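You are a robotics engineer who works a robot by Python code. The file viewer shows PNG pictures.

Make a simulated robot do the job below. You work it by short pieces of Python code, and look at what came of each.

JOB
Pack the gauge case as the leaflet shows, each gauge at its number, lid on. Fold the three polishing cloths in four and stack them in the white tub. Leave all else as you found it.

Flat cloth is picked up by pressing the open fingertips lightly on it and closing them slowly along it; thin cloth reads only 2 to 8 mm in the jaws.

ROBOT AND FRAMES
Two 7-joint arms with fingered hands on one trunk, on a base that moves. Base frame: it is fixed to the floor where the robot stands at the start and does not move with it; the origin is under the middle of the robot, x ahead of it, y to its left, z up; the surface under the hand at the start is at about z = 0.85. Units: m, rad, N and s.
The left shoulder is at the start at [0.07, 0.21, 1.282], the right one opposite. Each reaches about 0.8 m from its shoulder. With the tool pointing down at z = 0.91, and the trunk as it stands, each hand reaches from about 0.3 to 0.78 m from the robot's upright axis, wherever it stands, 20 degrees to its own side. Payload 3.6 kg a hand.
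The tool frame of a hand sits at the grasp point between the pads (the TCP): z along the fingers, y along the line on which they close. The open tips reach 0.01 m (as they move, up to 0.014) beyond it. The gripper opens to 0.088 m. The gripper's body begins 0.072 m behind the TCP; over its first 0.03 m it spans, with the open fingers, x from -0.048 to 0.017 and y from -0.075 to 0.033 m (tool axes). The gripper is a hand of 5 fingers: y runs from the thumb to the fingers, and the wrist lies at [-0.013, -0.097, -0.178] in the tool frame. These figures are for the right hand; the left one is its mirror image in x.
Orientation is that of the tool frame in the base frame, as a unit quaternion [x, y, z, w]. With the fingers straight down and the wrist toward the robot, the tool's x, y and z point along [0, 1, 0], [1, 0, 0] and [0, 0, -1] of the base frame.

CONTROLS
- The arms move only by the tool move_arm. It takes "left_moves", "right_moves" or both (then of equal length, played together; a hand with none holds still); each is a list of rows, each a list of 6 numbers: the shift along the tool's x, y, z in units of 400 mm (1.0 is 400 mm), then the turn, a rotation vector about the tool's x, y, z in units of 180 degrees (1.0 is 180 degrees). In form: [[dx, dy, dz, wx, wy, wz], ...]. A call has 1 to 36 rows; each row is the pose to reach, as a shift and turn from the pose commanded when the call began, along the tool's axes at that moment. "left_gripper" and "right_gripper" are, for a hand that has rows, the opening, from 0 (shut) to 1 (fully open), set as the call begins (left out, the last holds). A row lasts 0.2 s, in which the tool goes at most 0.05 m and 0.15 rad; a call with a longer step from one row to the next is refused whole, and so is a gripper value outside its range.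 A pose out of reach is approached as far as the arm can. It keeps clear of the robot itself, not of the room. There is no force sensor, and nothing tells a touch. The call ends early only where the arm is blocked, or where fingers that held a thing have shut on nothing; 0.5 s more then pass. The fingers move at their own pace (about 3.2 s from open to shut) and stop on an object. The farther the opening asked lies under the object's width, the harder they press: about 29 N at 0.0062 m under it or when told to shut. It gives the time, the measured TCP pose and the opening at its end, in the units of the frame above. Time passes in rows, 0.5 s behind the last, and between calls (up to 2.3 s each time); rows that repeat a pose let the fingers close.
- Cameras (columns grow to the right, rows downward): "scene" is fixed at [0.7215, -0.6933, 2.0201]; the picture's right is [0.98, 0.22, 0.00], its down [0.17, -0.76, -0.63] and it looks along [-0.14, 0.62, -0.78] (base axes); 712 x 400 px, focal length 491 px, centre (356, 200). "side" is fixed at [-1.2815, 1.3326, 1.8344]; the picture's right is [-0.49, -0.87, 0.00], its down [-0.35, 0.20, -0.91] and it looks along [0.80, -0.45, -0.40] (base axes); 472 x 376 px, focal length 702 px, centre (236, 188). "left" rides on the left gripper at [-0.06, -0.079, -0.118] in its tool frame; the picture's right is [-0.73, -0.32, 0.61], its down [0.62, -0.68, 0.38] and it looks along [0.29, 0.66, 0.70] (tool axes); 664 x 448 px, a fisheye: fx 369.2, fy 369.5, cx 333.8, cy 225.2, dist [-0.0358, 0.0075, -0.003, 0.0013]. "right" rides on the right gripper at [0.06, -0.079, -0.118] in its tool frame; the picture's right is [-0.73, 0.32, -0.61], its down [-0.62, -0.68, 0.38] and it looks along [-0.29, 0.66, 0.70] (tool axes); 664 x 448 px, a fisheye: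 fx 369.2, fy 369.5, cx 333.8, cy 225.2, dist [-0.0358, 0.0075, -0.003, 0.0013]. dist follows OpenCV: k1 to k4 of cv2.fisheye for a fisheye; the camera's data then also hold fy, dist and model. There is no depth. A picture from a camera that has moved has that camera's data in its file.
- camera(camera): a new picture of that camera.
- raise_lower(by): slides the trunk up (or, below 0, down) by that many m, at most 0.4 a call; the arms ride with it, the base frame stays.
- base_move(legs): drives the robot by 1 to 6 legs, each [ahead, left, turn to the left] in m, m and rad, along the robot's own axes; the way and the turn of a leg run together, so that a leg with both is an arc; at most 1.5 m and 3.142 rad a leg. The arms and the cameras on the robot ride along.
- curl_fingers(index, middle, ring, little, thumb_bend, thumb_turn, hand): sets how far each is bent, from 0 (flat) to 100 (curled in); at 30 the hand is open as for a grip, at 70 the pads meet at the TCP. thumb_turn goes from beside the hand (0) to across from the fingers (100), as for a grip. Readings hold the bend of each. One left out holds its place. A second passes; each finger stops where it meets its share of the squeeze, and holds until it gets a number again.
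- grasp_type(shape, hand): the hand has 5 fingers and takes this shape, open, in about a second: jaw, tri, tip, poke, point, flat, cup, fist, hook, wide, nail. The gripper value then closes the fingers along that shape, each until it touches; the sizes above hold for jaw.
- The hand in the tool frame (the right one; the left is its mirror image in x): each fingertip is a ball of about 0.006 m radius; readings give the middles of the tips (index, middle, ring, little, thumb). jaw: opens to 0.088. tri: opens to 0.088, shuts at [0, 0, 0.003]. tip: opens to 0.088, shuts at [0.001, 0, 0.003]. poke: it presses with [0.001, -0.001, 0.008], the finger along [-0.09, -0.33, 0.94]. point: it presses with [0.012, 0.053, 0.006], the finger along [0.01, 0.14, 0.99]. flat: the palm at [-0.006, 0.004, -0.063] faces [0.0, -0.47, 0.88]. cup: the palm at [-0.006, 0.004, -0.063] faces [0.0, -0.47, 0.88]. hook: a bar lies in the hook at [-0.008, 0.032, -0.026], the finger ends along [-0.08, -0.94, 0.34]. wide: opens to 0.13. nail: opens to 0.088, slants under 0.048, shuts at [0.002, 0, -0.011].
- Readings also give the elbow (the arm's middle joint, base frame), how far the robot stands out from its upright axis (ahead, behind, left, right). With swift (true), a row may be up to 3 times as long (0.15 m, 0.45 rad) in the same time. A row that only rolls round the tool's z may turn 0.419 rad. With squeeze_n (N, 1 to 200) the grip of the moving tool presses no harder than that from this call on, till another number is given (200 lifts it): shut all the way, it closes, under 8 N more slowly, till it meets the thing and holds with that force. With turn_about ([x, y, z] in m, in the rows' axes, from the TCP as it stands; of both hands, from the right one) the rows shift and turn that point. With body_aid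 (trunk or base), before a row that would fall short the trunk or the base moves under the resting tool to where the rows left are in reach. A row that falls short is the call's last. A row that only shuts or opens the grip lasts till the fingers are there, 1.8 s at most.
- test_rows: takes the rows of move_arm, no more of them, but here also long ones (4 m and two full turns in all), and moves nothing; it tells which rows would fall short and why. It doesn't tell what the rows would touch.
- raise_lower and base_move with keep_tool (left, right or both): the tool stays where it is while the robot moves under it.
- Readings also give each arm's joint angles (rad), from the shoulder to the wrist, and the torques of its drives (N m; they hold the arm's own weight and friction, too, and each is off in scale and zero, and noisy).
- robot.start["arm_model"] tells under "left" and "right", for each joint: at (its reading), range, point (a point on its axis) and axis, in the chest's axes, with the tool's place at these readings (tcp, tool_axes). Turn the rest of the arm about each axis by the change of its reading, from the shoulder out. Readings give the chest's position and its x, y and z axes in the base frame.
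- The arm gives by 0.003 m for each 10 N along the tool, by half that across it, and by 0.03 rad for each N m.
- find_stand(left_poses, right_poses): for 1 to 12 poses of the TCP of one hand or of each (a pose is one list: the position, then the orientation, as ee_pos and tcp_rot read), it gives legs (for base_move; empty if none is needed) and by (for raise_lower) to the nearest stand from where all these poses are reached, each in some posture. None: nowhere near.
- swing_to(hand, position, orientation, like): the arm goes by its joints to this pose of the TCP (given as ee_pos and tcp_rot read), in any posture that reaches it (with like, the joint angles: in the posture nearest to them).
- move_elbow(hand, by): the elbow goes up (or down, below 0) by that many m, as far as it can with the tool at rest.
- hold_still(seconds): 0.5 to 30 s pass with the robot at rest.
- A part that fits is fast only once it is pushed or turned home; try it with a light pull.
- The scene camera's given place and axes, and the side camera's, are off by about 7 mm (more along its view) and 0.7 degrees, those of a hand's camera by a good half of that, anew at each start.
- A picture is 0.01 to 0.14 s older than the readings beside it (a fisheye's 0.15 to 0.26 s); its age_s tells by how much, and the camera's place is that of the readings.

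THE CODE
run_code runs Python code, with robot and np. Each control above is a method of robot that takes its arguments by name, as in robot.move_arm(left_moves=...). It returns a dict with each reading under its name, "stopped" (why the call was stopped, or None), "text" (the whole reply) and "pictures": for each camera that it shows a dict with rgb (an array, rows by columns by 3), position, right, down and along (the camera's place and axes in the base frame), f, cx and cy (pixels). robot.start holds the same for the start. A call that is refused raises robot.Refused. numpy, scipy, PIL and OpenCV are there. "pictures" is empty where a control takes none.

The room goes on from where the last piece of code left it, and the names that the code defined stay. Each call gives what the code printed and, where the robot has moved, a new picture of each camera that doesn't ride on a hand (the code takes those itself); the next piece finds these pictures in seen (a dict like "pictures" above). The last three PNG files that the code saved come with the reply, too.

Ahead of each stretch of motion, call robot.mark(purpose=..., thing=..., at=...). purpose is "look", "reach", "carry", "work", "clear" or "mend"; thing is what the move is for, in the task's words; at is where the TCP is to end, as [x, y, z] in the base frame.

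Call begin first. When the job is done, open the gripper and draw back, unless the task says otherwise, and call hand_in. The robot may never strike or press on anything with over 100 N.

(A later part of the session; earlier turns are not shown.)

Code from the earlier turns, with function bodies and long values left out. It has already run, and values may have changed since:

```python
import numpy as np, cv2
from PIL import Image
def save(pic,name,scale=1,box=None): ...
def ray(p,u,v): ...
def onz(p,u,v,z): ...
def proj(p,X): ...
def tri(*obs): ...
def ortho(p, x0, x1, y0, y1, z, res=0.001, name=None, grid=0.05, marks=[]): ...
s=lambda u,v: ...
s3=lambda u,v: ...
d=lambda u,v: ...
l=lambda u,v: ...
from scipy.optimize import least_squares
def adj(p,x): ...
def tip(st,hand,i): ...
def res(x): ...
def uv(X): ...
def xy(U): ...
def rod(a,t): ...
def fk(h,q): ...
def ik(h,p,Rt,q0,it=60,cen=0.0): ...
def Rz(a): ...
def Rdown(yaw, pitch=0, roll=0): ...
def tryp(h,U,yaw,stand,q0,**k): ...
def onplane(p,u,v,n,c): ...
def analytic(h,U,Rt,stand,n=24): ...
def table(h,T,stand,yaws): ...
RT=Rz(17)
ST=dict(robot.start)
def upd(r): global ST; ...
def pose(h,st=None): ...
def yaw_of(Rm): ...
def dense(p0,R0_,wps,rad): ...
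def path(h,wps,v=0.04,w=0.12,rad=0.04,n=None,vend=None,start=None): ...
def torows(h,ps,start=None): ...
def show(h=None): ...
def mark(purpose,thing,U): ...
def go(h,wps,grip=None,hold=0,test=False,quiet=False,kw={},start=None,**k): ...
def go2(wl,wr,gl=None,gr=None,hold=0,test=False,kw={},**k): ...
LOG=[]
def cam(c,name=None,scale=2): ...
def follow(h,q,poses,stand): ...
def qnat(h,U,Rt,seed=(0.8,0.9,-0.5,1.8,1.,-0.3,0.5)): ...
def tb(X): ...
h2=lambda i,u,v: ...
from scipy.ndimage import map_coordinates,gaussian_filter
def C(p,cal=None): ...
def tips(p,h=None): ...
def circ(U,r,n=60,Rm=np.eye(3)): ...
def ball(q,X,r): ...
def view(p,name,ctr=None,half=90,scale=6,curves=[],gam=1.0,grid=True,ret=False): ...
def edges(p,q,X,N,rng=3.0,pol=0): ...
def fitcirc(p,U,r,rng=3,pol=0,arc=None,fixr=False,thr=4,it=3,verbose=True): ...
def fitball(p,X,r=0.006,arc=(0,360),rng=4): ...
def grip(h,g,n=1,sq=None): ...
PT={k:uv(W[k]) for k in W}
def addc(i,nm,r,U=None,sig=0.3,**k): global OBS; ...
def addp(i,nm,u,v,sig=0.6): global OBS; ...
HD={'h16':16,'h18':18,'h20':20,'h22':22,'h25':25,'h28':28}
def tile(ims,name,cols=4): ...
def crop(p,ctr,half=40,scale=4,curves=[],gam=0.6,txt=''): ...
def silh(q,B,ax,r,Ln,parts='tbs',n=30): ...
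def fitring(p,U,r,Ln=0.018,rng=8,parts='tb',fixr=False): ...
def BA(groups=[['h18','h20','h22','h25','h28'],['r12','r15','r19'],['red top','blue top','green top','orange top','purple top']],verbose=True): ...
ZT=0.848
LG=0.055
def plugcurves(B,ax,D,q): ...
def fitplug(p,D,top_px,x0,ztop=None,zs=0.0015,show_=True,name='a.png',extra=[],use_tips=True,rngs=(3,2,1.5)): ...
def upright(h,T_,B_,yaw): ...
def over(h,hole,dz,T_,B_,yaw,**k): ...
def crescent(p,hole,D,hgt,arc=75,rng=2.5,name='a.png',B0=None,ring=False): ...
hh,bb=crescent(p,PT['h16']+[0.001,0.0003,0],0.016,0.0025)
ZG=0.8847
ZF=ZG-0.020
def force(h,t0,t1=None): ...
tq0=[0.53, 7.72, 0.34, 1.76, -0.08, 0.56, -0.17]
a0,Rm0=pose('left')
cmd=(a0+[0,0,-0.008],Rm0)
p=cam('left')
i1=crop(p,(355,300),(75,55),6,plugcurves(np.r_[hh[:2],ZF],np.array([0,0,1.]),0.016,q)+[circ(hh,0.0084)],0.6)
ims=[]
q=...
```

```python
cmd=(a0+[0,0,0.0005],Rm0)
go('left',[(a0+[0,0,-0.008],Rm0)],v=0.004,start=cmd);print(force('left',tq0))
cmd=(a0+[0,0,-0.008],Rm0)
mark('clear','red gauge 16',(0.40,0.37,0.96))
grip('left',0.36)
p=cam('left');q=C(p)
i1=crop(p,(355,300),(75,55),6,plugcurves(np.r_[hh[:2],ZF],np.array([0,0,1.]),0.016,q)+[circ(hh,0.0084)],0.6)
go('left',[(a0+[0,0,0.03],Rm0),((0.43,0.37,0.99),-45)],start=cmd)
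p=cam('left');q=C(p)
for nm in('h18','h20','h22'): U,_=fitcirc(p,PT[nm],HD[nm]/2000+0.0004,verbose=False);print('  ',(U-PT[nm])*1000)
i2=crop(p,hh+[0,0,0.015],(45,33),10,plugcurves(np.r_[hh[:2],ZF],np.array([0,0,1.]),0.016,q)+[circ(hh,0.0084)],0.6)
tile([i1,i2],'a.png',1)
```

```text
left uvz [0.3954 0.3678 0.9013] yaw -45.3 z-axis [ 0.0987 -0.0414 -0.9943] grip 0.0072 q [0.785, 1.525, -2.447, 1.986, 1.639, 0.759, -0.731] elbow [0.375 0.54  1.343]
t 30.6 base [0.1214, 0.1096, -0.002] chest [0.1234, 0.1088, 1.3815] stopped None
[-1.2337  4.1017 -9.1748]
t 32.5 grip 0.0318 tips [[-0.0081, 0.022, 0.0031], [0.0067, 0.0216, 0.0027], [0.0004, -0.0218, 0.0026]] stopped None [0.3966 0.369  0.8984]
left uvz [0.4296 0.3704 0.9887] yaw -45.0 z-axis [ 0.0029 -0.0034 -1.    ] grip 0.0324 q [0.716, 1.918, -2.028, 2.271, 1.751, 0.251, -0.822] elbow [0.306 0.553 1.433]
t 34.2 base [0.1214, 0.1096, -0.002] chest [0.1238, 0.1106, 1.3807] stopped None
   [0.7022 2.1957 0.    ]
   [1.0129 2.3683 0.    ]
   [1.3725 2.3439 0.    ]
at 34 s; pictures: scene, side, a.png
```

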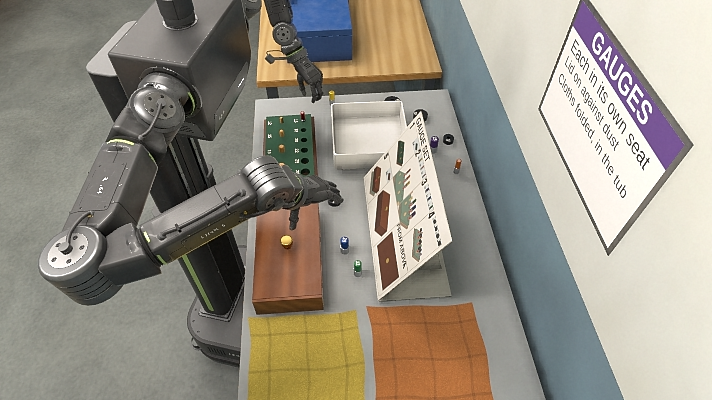

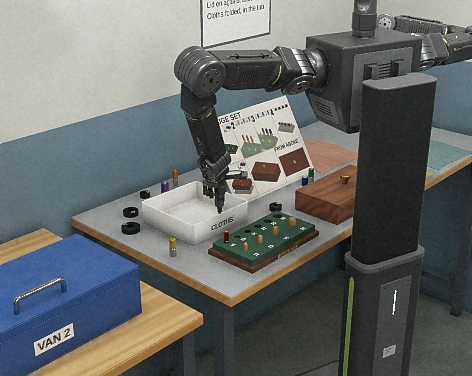

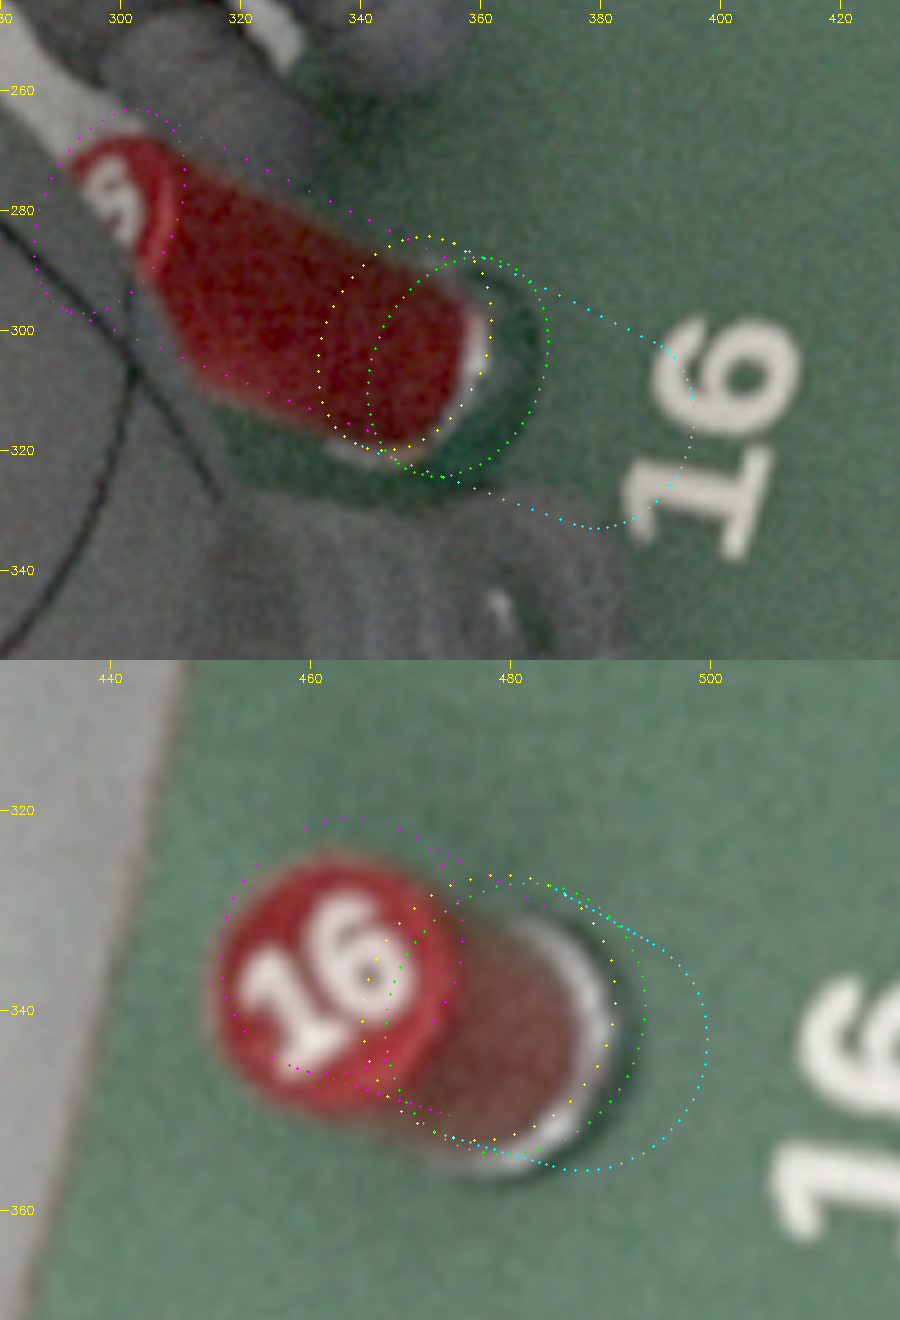

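```python
def caseupd(p,names,apply=True):
    A=[];Bq=[]
    for nm in names:
        U,r=fitcirc(p,PT[nm],HD[nm]/2000+0.0004,rng=4,verbose=False);A.append(PT[nm][:2]);Bq.append(U[:2]);print('  ',nm,(U-PT[nm])[:2]*1000,'%.1f'%(r*2000))
    A=np.array(A);Bq=np.array(Bq);ca,cb=A.mean(0),Bq.mean(0)
    th=0 if len(A)<3 else np.arctan2(np.sum((A-ca)[:,0]*(Bq-cb)[:,1]-(A-ca)[:,1]*(Bq-cb)[:,0]),np.sum((A-ca)*(Bq-cb)))
    print('case shift',(cb-ca)*1000,'turn deg %.2f'%np.degrees(th))
    if apply:
        R2=Rz(np.degrees(th))[:2,:2]
        for k in CASE: PT[k]=np.r_[R2@(PT[k][:2]-ca)+cb,PT[k][2]]
CASE=list(HD)+['p12','p15','p19','p24','green NL','green FL','green FR']
PT0={k:PT[k].copy() for k in PT}
caseupd(p,['h18','h20','h22','h25'])
mark('reach','yellow gauge 20',(0.501,0.489,0.893))
go('left',[((0.48,0.47,0.975),-45),((0.499,0.489,0.945),-45)],grip=0.42)
p=cam('left','l.png')
def fittop(p,nm,D,z=0.903,name='a.png',rng=8):
    rh=D/2-0.0014
    q=C(p);x=PT[nm][:2].copy();Z=np.array([0,0,1.])
    for rg in(rng,4,2):
        f=lambda x:silh(q,np.r_[x,z-0.028],Z,rh,0.0275,'ts')
        if 'sat' not in p:
            a=p['rgb'].astype(float);ch=a-a.mean(2,keepdims=True);p['sat']=dict(p,sm=gaussian_filter(ch,(0.7,0.7,0)))
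        E=[edges(p['sat'],q,X,N,rg) for X,N in f(x)]
        rs=lambda x:np.concatenate([(((proj(q,X)-e)*n).sum(1))[g>3] for (X,N),(e,n,g) in zip(f(x),E)])
        so=least_squares(rs,x,loss='cauchy',f_scale=0.6,x_scale=1e-3);x=so.x
    print(nm,x,'moved',(x-PT[nm][:2])*1000,len(so.fun),'med %.2f mean %.2f'%(np.median(abs(so.fun)),np.median(so.fun)))
    PT[nm]=np.r_[x,z]
    Image.fromarray(crop(p,np.r_[x,z-0.025],(60,45),7,plugcurves(np.r_[x,z-LG],Z,D,q),0.8)).save(name)
fittop(p,'yellow top',0.020)
```

```text
h18 [0.7022 2.1957] 18.7
   h20 [1.0129 2.3683] 20.5
   h22 [1.3725 2.3439] 22.5
   h25 [1.7011 2.5001] 25.4
case shift [1.1971 2.352 ] turn deg 0.42
left uvz [0.5002 0.4892 0.9443] yaw -45.0 z-axis [-0.0053 -0.0034 -1.    ] grip 0.0357 q [0.311, 1.745, -1.634, 1.696, 0.756, 0.475, 0.365] elbow [0.36  0.547 1.404]
t 35.7 base [0.1213, 0.1096, -0.002] chest [0.1242, 0.1113, 1.3807] stopped None
yellow top [0.5022 0.4892] moved [1.2243 0.1738] 60 med 0.20 mean 0.18
at 36 s; pictures: scene, side, l.png, a.png
```

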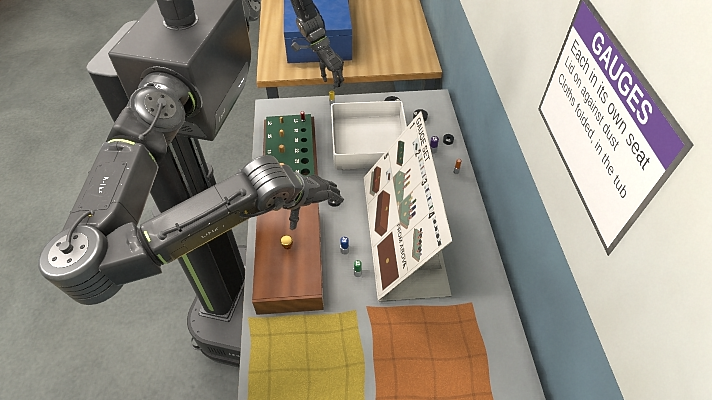

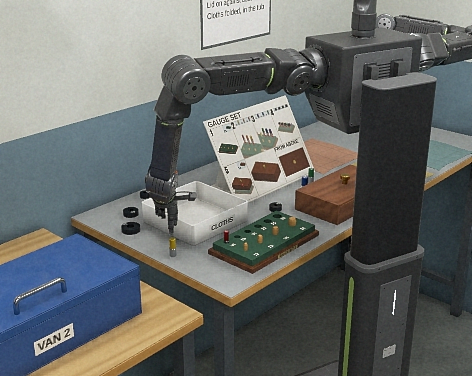

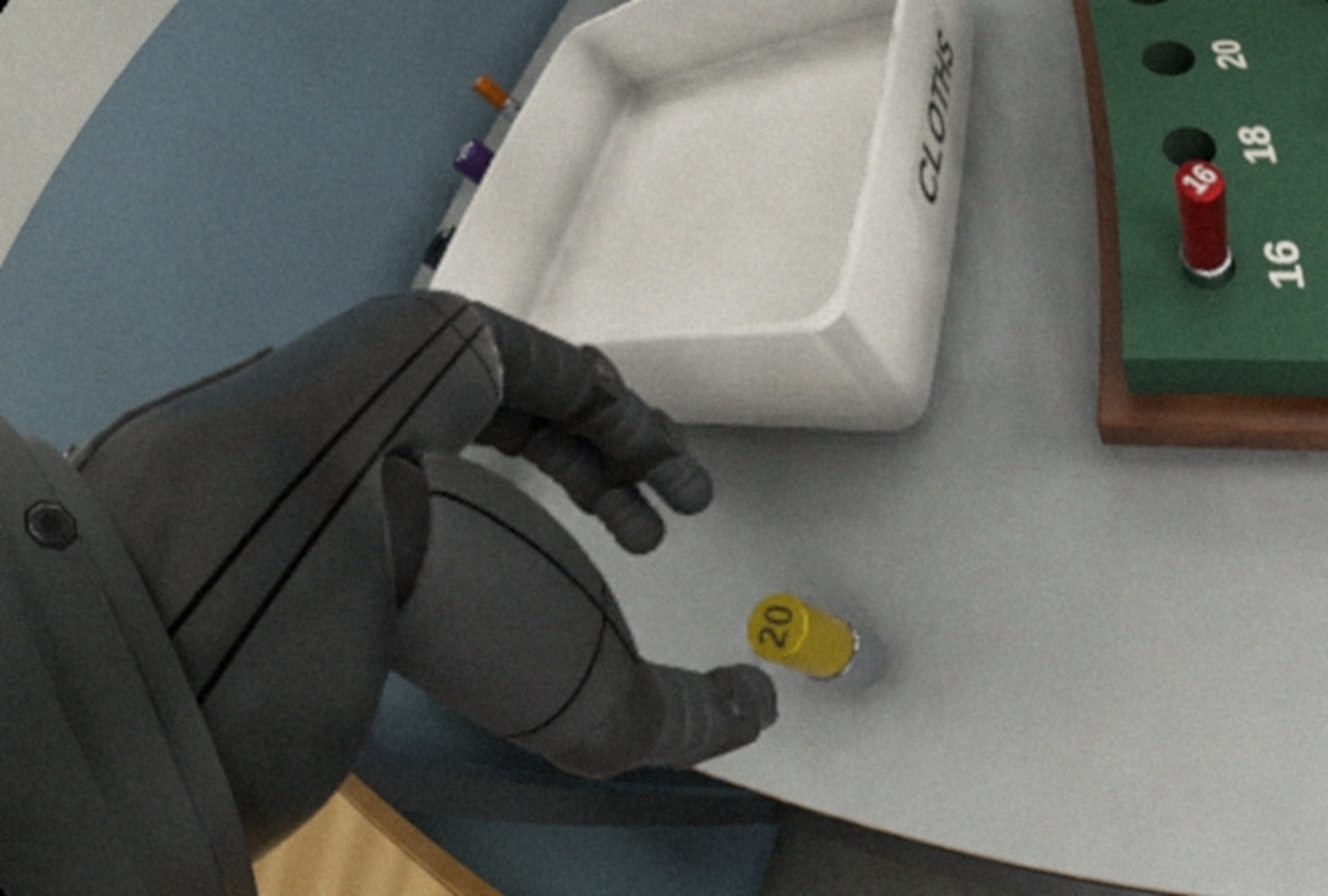

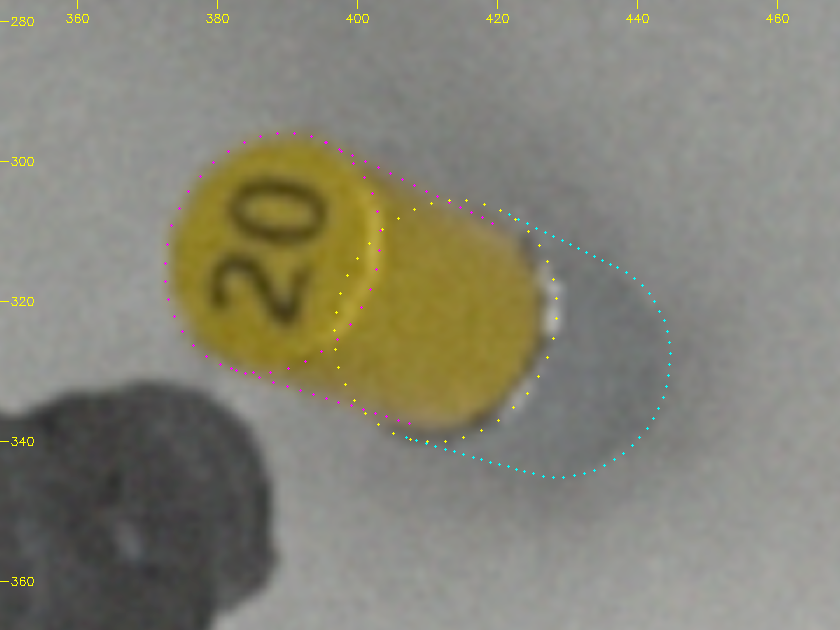

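```python
def wfor(D):
    R=D/2-0.0013+0.006;yf=np.sqrt(R*R-0.0073**2);return R+yf-0.012,(R-yf)/2
def pickplug(h,nm,D,yaw,under=0.003,z=0.8925):
    w,c=wfor(D);Rm=Rdown(yaw);U=np.r_[PT[nm][:2],z]-Rm@[0,c,0]
    go(h,[(U+[0,0,0.025],Rm),(U,Rm)],v=0.025)
    p0=cam(h)
    grip(h,(w-under)/0.088,sq=20)
    p=cam(h);q=C(p);q0=C(p0)
    cv=lambda q:plugcurves(np.r_[PT[nm][:2],ZT],np.array([0,0,1.]),D,q)
    c_=np.r_[PT[nm][:2],0.88]
    tile([crop(p0,c_,(75,50),6,cv(q0),0.7),crop(p,c_,(75,50),6,cv(q),0.7)],'a.png',1)
    return pose(h)[0][2]
zg=pickplug('left','yellow top',0.020,-45)
```

```text
left uvz [0.5013 0.4902 0.8924] yaw -44.9 z-axis [ 0.0048  0.0053 -1.    ] grip 0.0357 q [0.307, 1.58, -1.681, 1.532, 0.859, 0.508, 0.262] elbow [0.373 0.543 1.355]
t 37.0 base [0.1213, 0.1096, -0.002] chest [0.1241, 0.1112, 1.3807] stopped None
t 38.6 grip 0.0135 tips [[-0.0075, 0.0122, 0.0026], [0.0075, 0.0094, 0.0017], [0.0002, -0.0117, 0.001]] stopped None [0.5015 0.4903 0.8922]
at 39 s; pictures: scene, side, a.png
```

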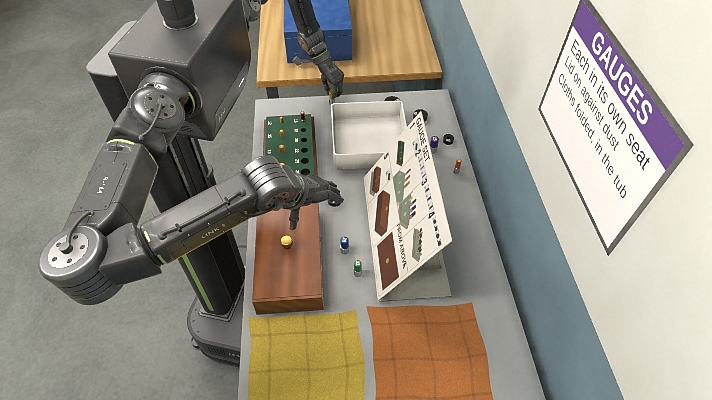

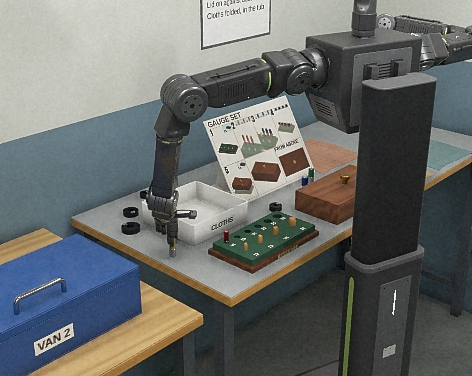

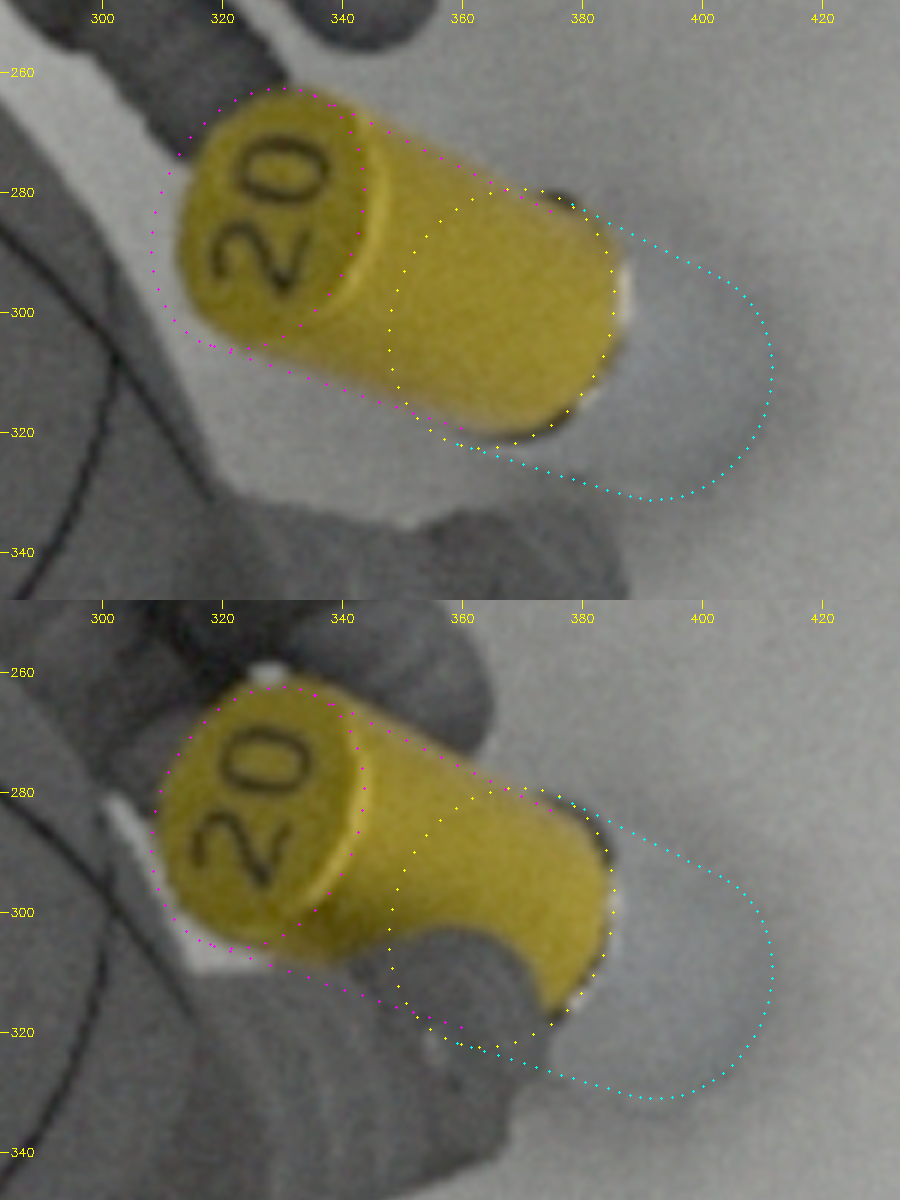

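```python
mark('carry','yellow gauge 20',PT['h20']+[0,0,0.025])
a,Rm=pose('left')
go('left',[((a[0]-0.005,a[1],0.985),-45),(PT['h20']+[0.005,0.01,0.10],-45),(PT['h20']+[0,0,0.056],-45)])
print(ST['left_fingertips'])
p=cam('left');caseupd(p,['h22','h25','h28'])
def toppx(p,D,guess,rng=6):
    # centre of the top face from its far outline
    h=p['cam'];q=C(p);tcp,Rm=pose(h,p['st']);U=tcp+Rm@np.array(guess)
    a=p['rgb'].astype(float);ps=dict(p,sm=gaussian_filter(a,(0.6,0.6,0)))
    U,r=fitcirc(ps,U,D/2-0.0013,rng=rng,arc=(0,100),fixr=True,verbose=False);return proj(q,U)
tpx=toppx(p,0.020,(0,0.001,-0.011));print(tpx)
xg,T_,B_=fitplug(p,0.020,tpx,[0,0.001,0,0.001,-0.011],ztop=-0.011,zs=0.001,extra=[circ(PT['h20'],0.0104)])
```

```text
left uvz [0.4012 0.2799 0.9421] yaw -45.3 z-axis [-0.0034 -0.0029 -1.    ] grip 0.0111 q [0.543, 1.548, -2.009, 2.33, 2.295, 0.641, -1.375] elbow [0.375 0.541 1.347]
t 41.4 base [0.1213, 0.1096, -0.002] chest [0.124, 0.1104, 1.3815] stopped None
[[-0.0083, 0.0121, 0.0035], [0.0071, 0.0094, 0.0028], [0.0214, -0.0042, -0.0515], [0.0314, -0.0061, -0.0556], [-0.0013, -0.013, 0.0016]]
   h22 [-0.5013 -0.2232] 22.7
   h25 [-0.6895 -0.3609] 25.6
   h28 [-0.7759 -0.3966] 28.5
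case shift [-0.6555 -0.3269] turn deg -0.17
[327.6003 290.7213]
in hand top [-0.     -0.0015 -0.0104] bot [-0.0011 -0.0015  0.0446] tilt 1.1 tipdist [0.0158 0.0131 0.0116] | world bot [0.3992 0.2801 0.8976] lean [0.9461 0.9072]
at 41 s; pictures: scene, side, a.png
```

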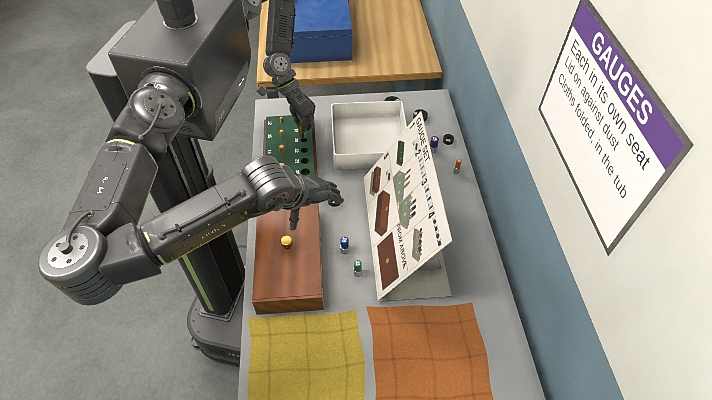

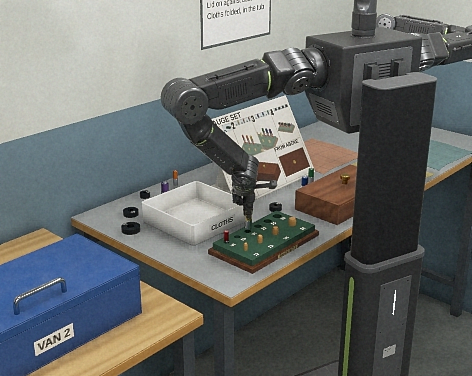

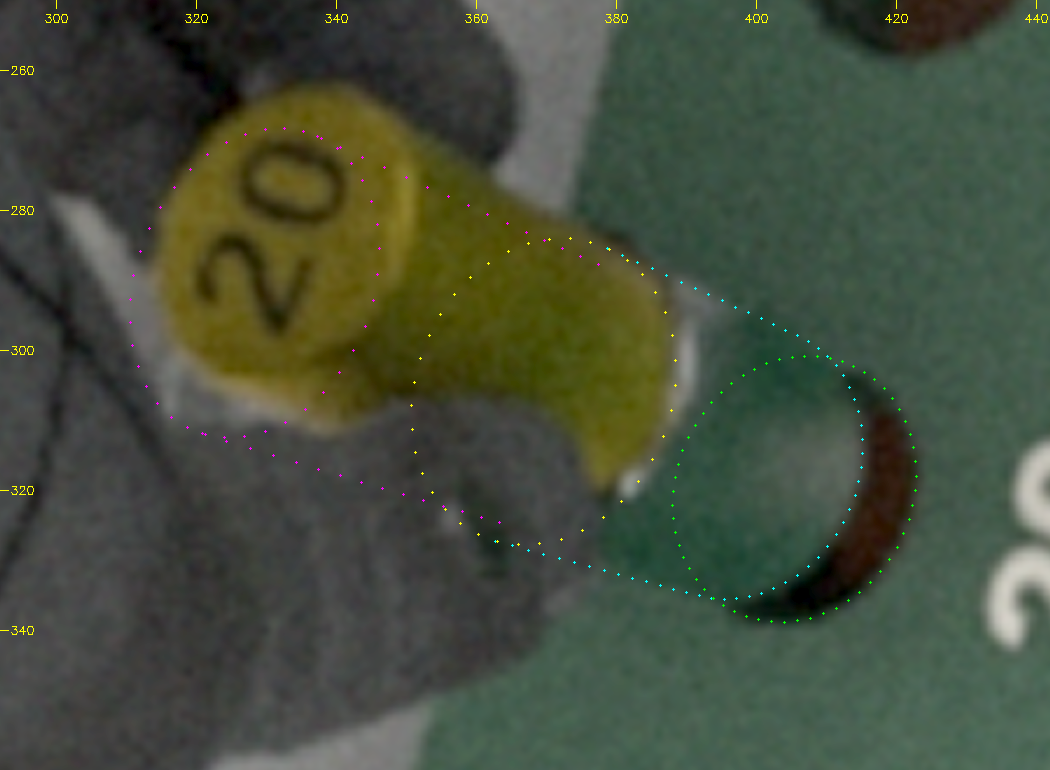

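```python
def huemap(p,px):
    a=gaussian_filter(p['rgb'].astype(float),(0.7,0.7,0));ch=a-a.mean(2,keepdims=True)
    u,v=int(px[0]),int(px[1]);c=np.median(ch[v-3:v+4,u-3:u+4].reshape(-1,3),0);c/=np.linalg.norm(c)
    s_=ch@c;s_=s_-np.linalg.norm(ch-s_[...,None]*c,axis=2)
    return dict(p,sm=np.repeat(s_[...,None],3,2))
def fitplug(p,D,x0=None,ztop=-0.011,zs=0.001,name='a.png',extra=[],rngs=(5,3,1.5),top_px=None):
    h=p['cam'];q=C(p);tcp,Rm=pose(h,p['st']);tp=np.array(p['st'][h+'_fingertips'])[[0,1,4]]
    if x0 is None:
        A=2*(tp[1:,:2]-tp[0,:2]);b=(tp[1:,:2]**2).sum(1)-(tp[0,:2]**2).sum();c=np.linalg.solve(A,b);x0=[c[0],c[1],c[0],c[1],ztop];print('tips centre',c)
    def geo(x):
        T_=np.array([x[0],x[1],x[4]]);dxy=x[2:4]-x[:2];B_=np.r_[x[2:4],x[4]+np.sqrt(LG**2-dxy@dxy)]
        return T_,B_
    def sil(x):
        T_,B_=geo(x);Bw,Tw=tcp+Rm@B_,tcp+Rm@T_;ax=(Tw-Bw)/LG
        return silh(q,Bw,ax,D/2,0.022,'bs',30),silh(q,Bw+ax*0.028,ax,D/2-0.0013,LG-0.0285,'ts',30)
    x=np.array(x0,float);T_,B_=geo(x)
    dcam=Rm.T@(q['position']-tcp);dcam[2]=0;dcam/=np.linalg.norm(dcam)
    ph=huemap(p,proj(q,tcp+Rm@(T_+[0,0,0.004]+dcam*D/2*0.9)))
    for rg in rngs:
        s1,s2=sil(x)
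        E=[edges(p,q,X,N,rg,-1 if k==0 else 0) for k,(X,N) in enumerate(s1)]+[edges(ph,q,X,N,rg,-1) for X,N in s2]
        def rs(x):
            T_,B_=geo(x);ax=(T_-B_)/LG;s1,s2=sil(x)
            o=[(((proj(q,X)-e)*n).sum(1)*np.minimum(g/12,1))[g>3.5]/0.6 for (X,N),(e,n,g) in zip(s1+s2,E)]
            if top_px is not None: o.append((proj(q,tcp+Rm@T_)-top_px)/0.3)
            dd=np.linalg.norm(np.cross(tp-B_,ax),axis=1)
            o.append((dd-dd.mean())/0.0008);o.append([(x[4]-ztop)/zs*2])
            return np.concatenate(o)
        so=least_squares(rs,x,loss='cauchy',x_scale=1e-3);x=so.x
    T_,B_=geo(x);ax=(T_-B_)/LG;Bw,Tw=tcp+Rm@B_,tcp+Rm@T_
    print('in hand top',T_,'bot',B_,'tilt %.1f'%np.degrees(np.arccos(-ax[2])),'tipdist',np.linalg.norm(np.cross(tp-B_,ax),axis=1),'| world bot',Bw,'lean',np.degrees((Tw-Bw)[:2]/LG))
    im=crop(p,(Bw+Tw)/2,(75,55),7,plugcurves(Bw,Tw-Bw,D,q)+extra,0.7);Image.fromarray(im).save(name)
    return x,T_,B_
xg,T_,B_=fitplug(p,0.020,extra=[circ(PT['h20'],0.0104)])
Bw=pose('left')[0]+pose('left')[1]@B_
hh,bb=crescent(p,PT['h20'],0.020,Bw[2]-ZG,name='b.png',B0=Bw[:2])
```

```text
tips centre [-0.0024  0.0002]
in hand top [-0.0022  0.0007 -0.0097] bot [-0.0005 -0.0015  0.0452] tilt 2.9 tipdist [0.0135 0.0128 0.0133] | world bot [0.3996 0.2805 0.8969] lean [ 0.5672 -2.7316]
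   [0.4014 0.2803] 50 med 0.14
   [0.3995 0.2804] 42 med 0.15
foot - seat (mm) [-1.8704  0.0364] per mm of extra height [-0.5464  0.0792]
at 41 s; pictures: a.png, b.png
```

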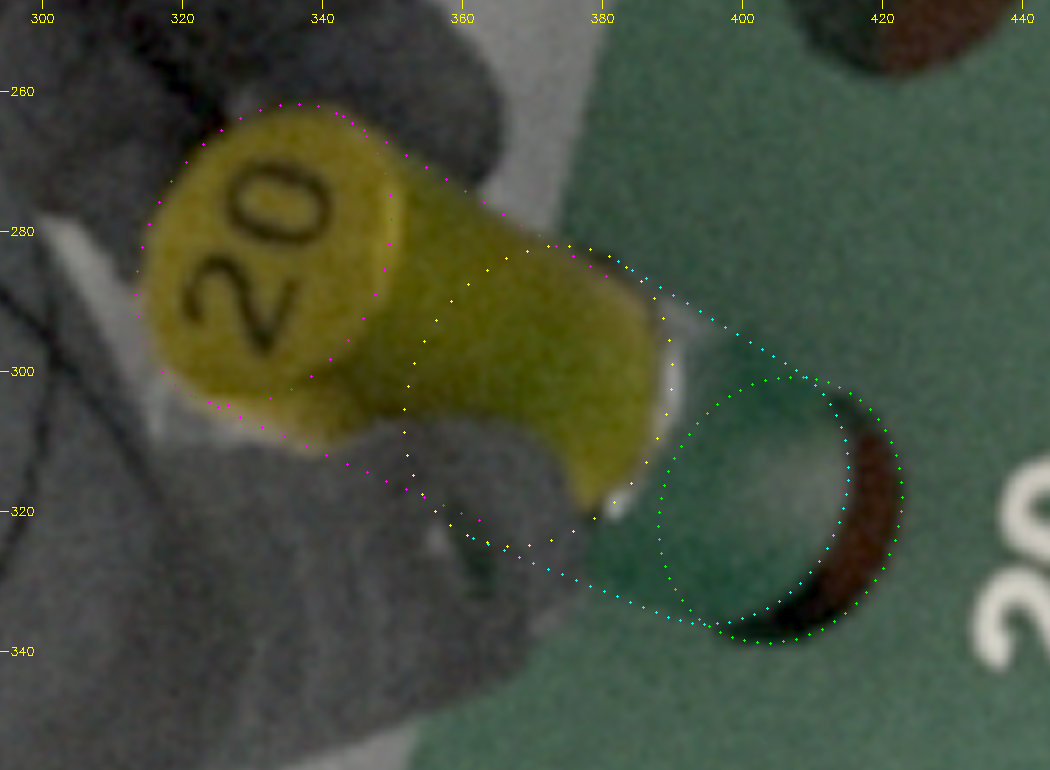

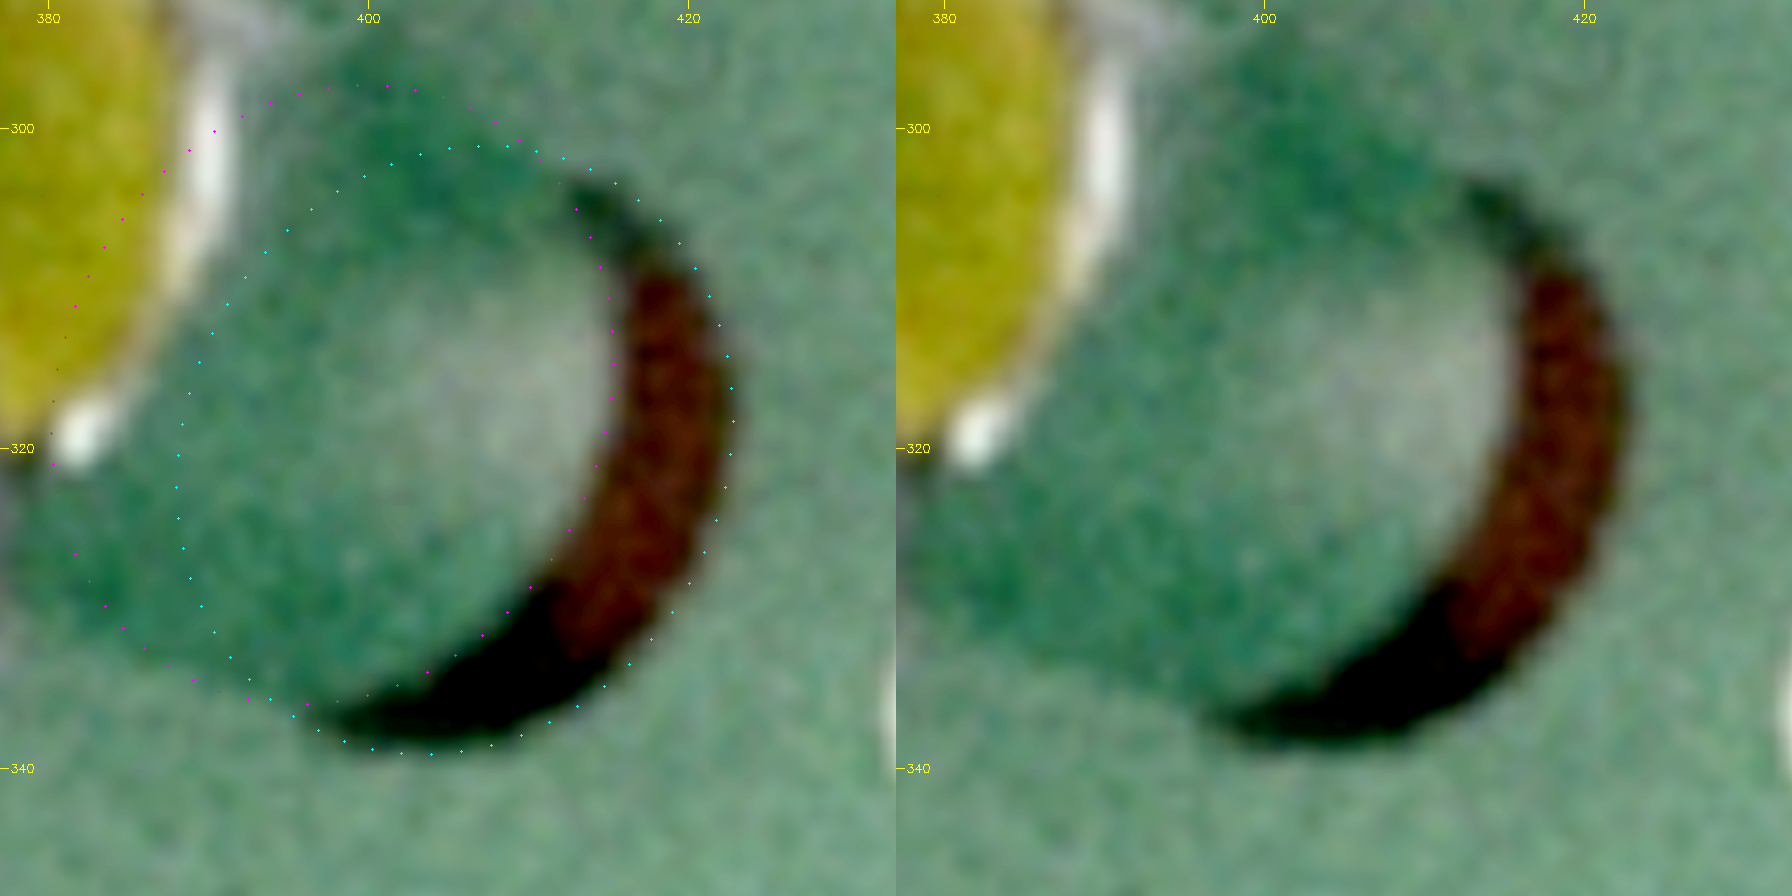

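```python
def hover(h,hole,D,T_,B_,yaw,xg,dz=0.0025):
    go(h,[over(h,hole,dz,T_,B_,yaw)],v=0.02,w=0.06)
    p=cam(h);x,T2,B2=fitplug(p,D,x0=xg,ztop=xg[4],zs=0.0005,extra=[circ(hole,D/2+0.0004)],rngs=(2,1.2))
    tcp,Rm=pose(h);Bw=tcp+Rm@B2
    hh,bb=crescent(p,np.array(hole),D,Bw[2]-ZG,name='b.png',B0=Bw[:2],rng=2)
    return hh,bb,T2,B2
hh,bb,T_,B_=hover('left',hh,0.020,T_,B_,-45,xg)
```

```text
left uvz [0.4023 0.2824 0.9318] yaw -44.8 z-axis [ 0.0083 -0.0495 -0.9987] grip 0.0117 q [0.522, 1.524, -2.016, 2.265, 2.145, 0.63, -1.213] elbow [0.377 0.539 1.34 ]
t 42.5 base [0.1214, 0.1096, -0.002] chest [0.124, 0.1105, 1.3815] stopped None
in hand top [-0.0029 -0.0009 -0.0096] bot [-0.0004 -0.0007  0.0453] tilt 2.6 tipdist [0.0142 0.0154 0.0123] | world bot [0.4019 0.2804 0.8865] lean [-2.4272  1.0751]
   [0.4014 0.281 ] 29 med 0.25
   [0.4016 0.2804] 25 med 0.21
foot - seat (mm) [ 0.1497 -0.593 ] per mm of extra height [-0.5887  0.1277]
at 42 s; pictures: scene, side, a.png, b.png
```

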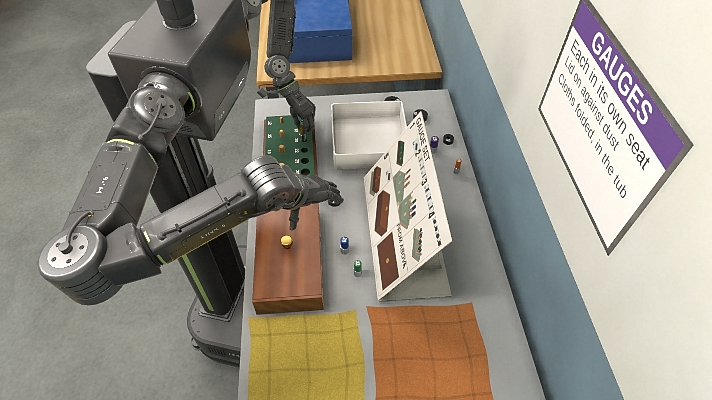

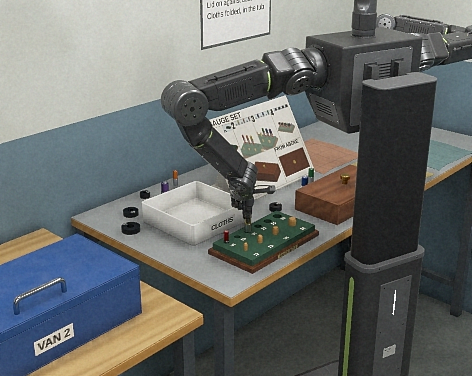

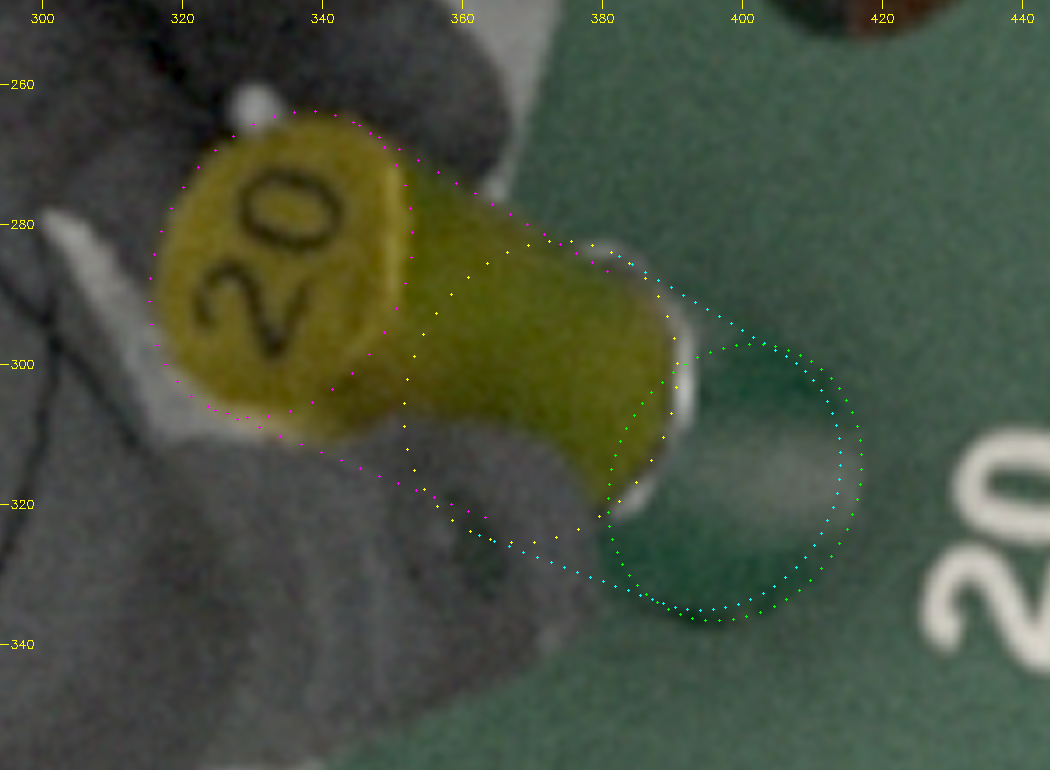

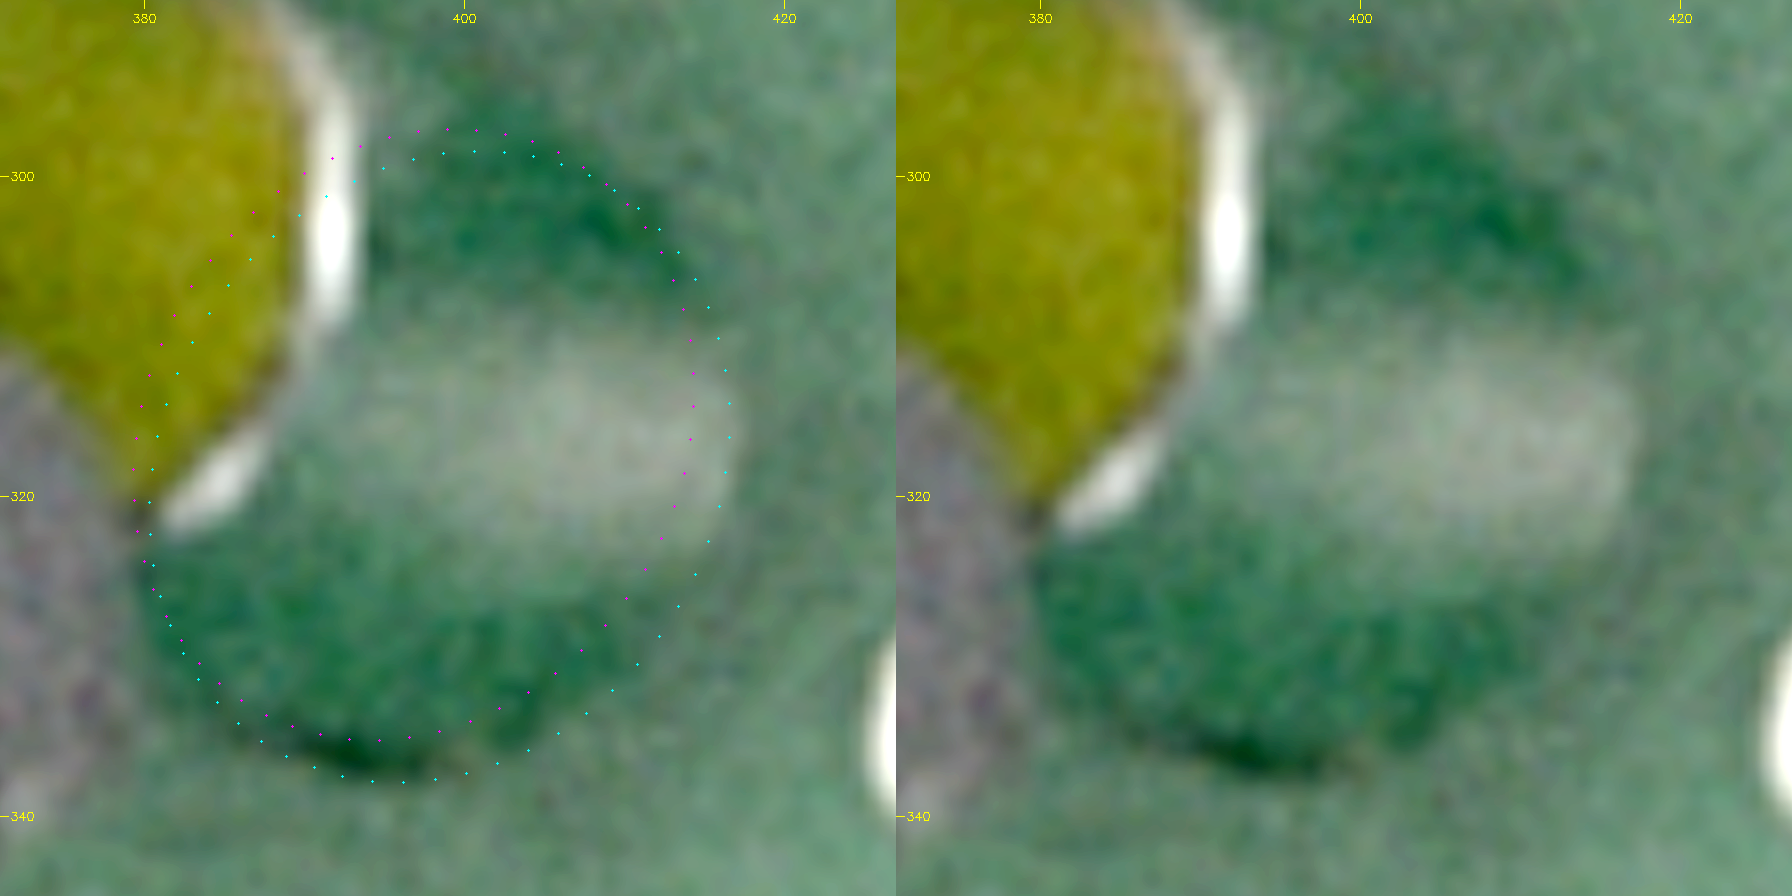

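```python
p=LOG[-1];q=C(p);print(ST['left_fingertips'])
caseupd(p,['h22','h25','h28'])
print(PT['h20'])
def footfit(p,D,B0,pts_px):
    q=C(p);X=np.array([onz(q,u,v,B0[2]) for u,v in pts_px])[:,:2]
    so=least_squares(lambda c:(np.linalg.norm(X-c,axis=1)-D/2)*1000,B0[:2]);print('foot',so.x,so.fun);return so.x
f=footfit(p,0.020,np.array([0.4,0.2805,0.8865]),[(417.3,316),(416.2,323),(412.5,301.5),(414.5,307),(404,335),(410,331),(394,335.8),(404,296)])
```

```text
[[-0.0083, 0.0121, 0.0035], [0.0077, 0.0108, 0.0033], [0.0216, -0.0058, -0.0478], [0.0313, -0.0057, -0.0541], [0.0, -0.0129, 0.0029]]
   h22 [0.6259 0.6114] 22.7
   h25 [0.6503 0.593 ] 25.6
   h28 [0.7281 0.5258] 28.4
case shift [0.6681 0.5767] turn deg 0.06
[0.402  0.2807 0.8847]
foot [0.3999 0.2804] [-0.0135  0.374   0.047  -0.7498  0.2219  0.1418  0.0785  0.8671]
at 42 s; pictures: none, as the robot has not moved
```

```python
def enter(h,dxy,D,hole,dz=0.007):
    a,Rm=pose(h);tq=ST[h+'_joint torques'];p0=LOG[-1]
    dxy=np.r_[dxy,0]
    ps=[(a+dxy,Rm),(a+dxy,Rm)]+[(a+dxy-[0,0,z],Rm) for z in np.linspace(0,dz,4)[1:]]
    r=upd(robot.move_arm(**{h+'_moves':torows(h,ps)}))
    b=pose(h)[0];print('lag mm',(b-ps[-1][0])*1000,'F',force(h,tq),[ST[h+'_fingertips'][i] for i in(0,1,4)],r['stopped'])
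    p=cam(h)
    c=proj(C(p0),a)+[8,0]
    tile([crop(p0,c,(75,50),6,[circ(hole,D/2+0.0004)],0.6),crop(p,c,(75,50),6,[circ(hole,D/2+0.0004)],0.6)],'a.png',1)
    return ps[-1],tq
cmd,tq0=enter('left',[0.0019,0.0003],0.020,PT['h20'])
```

```text
lag mm [0.305  0.0716 0.8   ] F [-0.3325  0.859   0.6819] [[-0.0083, 0.0121, 0.0035], [0.0075, 0.0097, 0.0042], [0.0008, -0.0147, 0.0028]] None
at 44 s; pictures: scene, side, a.png
```

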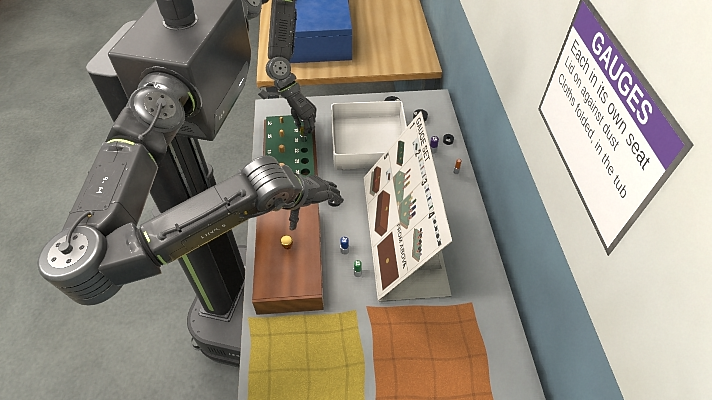

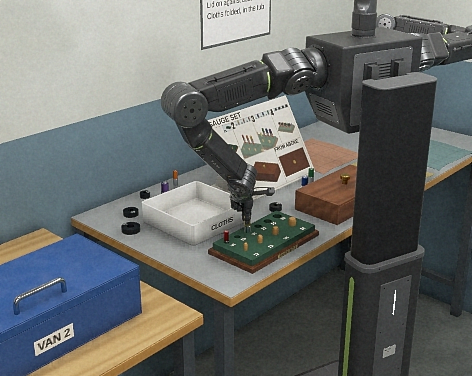

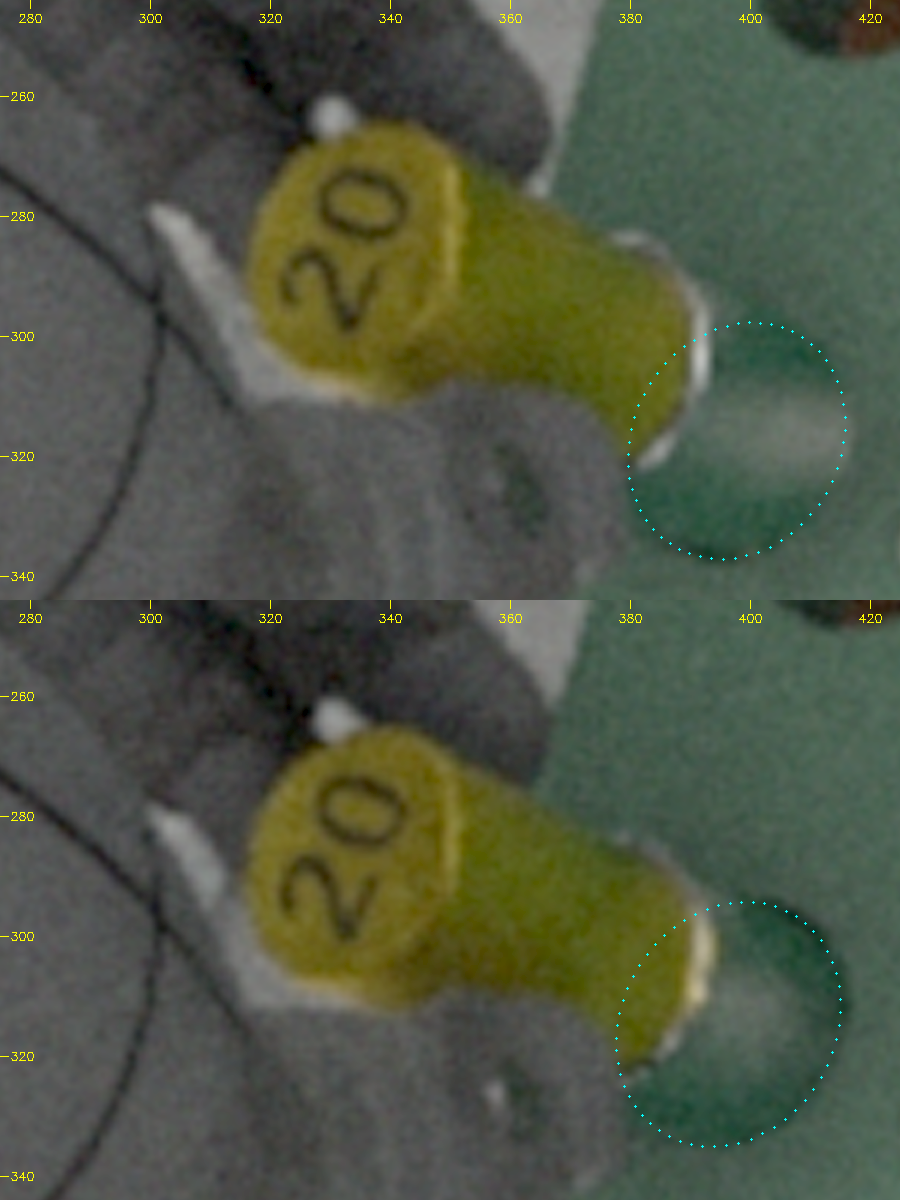

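```python
def home(h,thing,D,hole,Bz,tq0,press=0.004,g=None):
    a,Rm=pose(h);zf=a[2]-(Bz)-ZF
    U=a-[0,0,zf+press];mark('work',thing,U)
    go(h,[(U,Rm)],v=0.006,quiet=True);print('lag mm',(pose(h)[0]-U)*1000,'F',force(h,tq0))
    p=cam(h);q=C(p);i1=crop(p,np.r_[hole[:2],ZG+0.015],(75,50),6,plugcurves(np.r_[hole[:2],ZF],np.array([0,0,1.]),D,q),0.6)
    mark('clear',thing,U+[0,0,0.06])
    grip(h,g or (wfor(D)[0]+0.014)/0.088)
    p=cam(h);q=C(p);i2=crop(p,np.r_[hole[:2],ZG+0.015],(75,50),6,plugcurves(np.r_[hole[:2],ZF],np.array([0,0,1.]),D,q),0.6)
    tile([i1,i2],'a.png',1)
home('left','yellow gauge 20',0.020,PT['h20'],0.0453,tq0)
```

```text
lag mm [-0.0134 -0.7279  0.    ] F [-1.0644  2.889   2.7445]
t 46.6 grip 0.0276 tips [[-0.0072, 0.021, 0.0025], [0.0082, 0.021, 0.0041], [0.0004, -0.0226, 0.0037]] stopped None [0.4045 0.2824 0.9059]
at 47 s; pictures: scene, side, a.png
```

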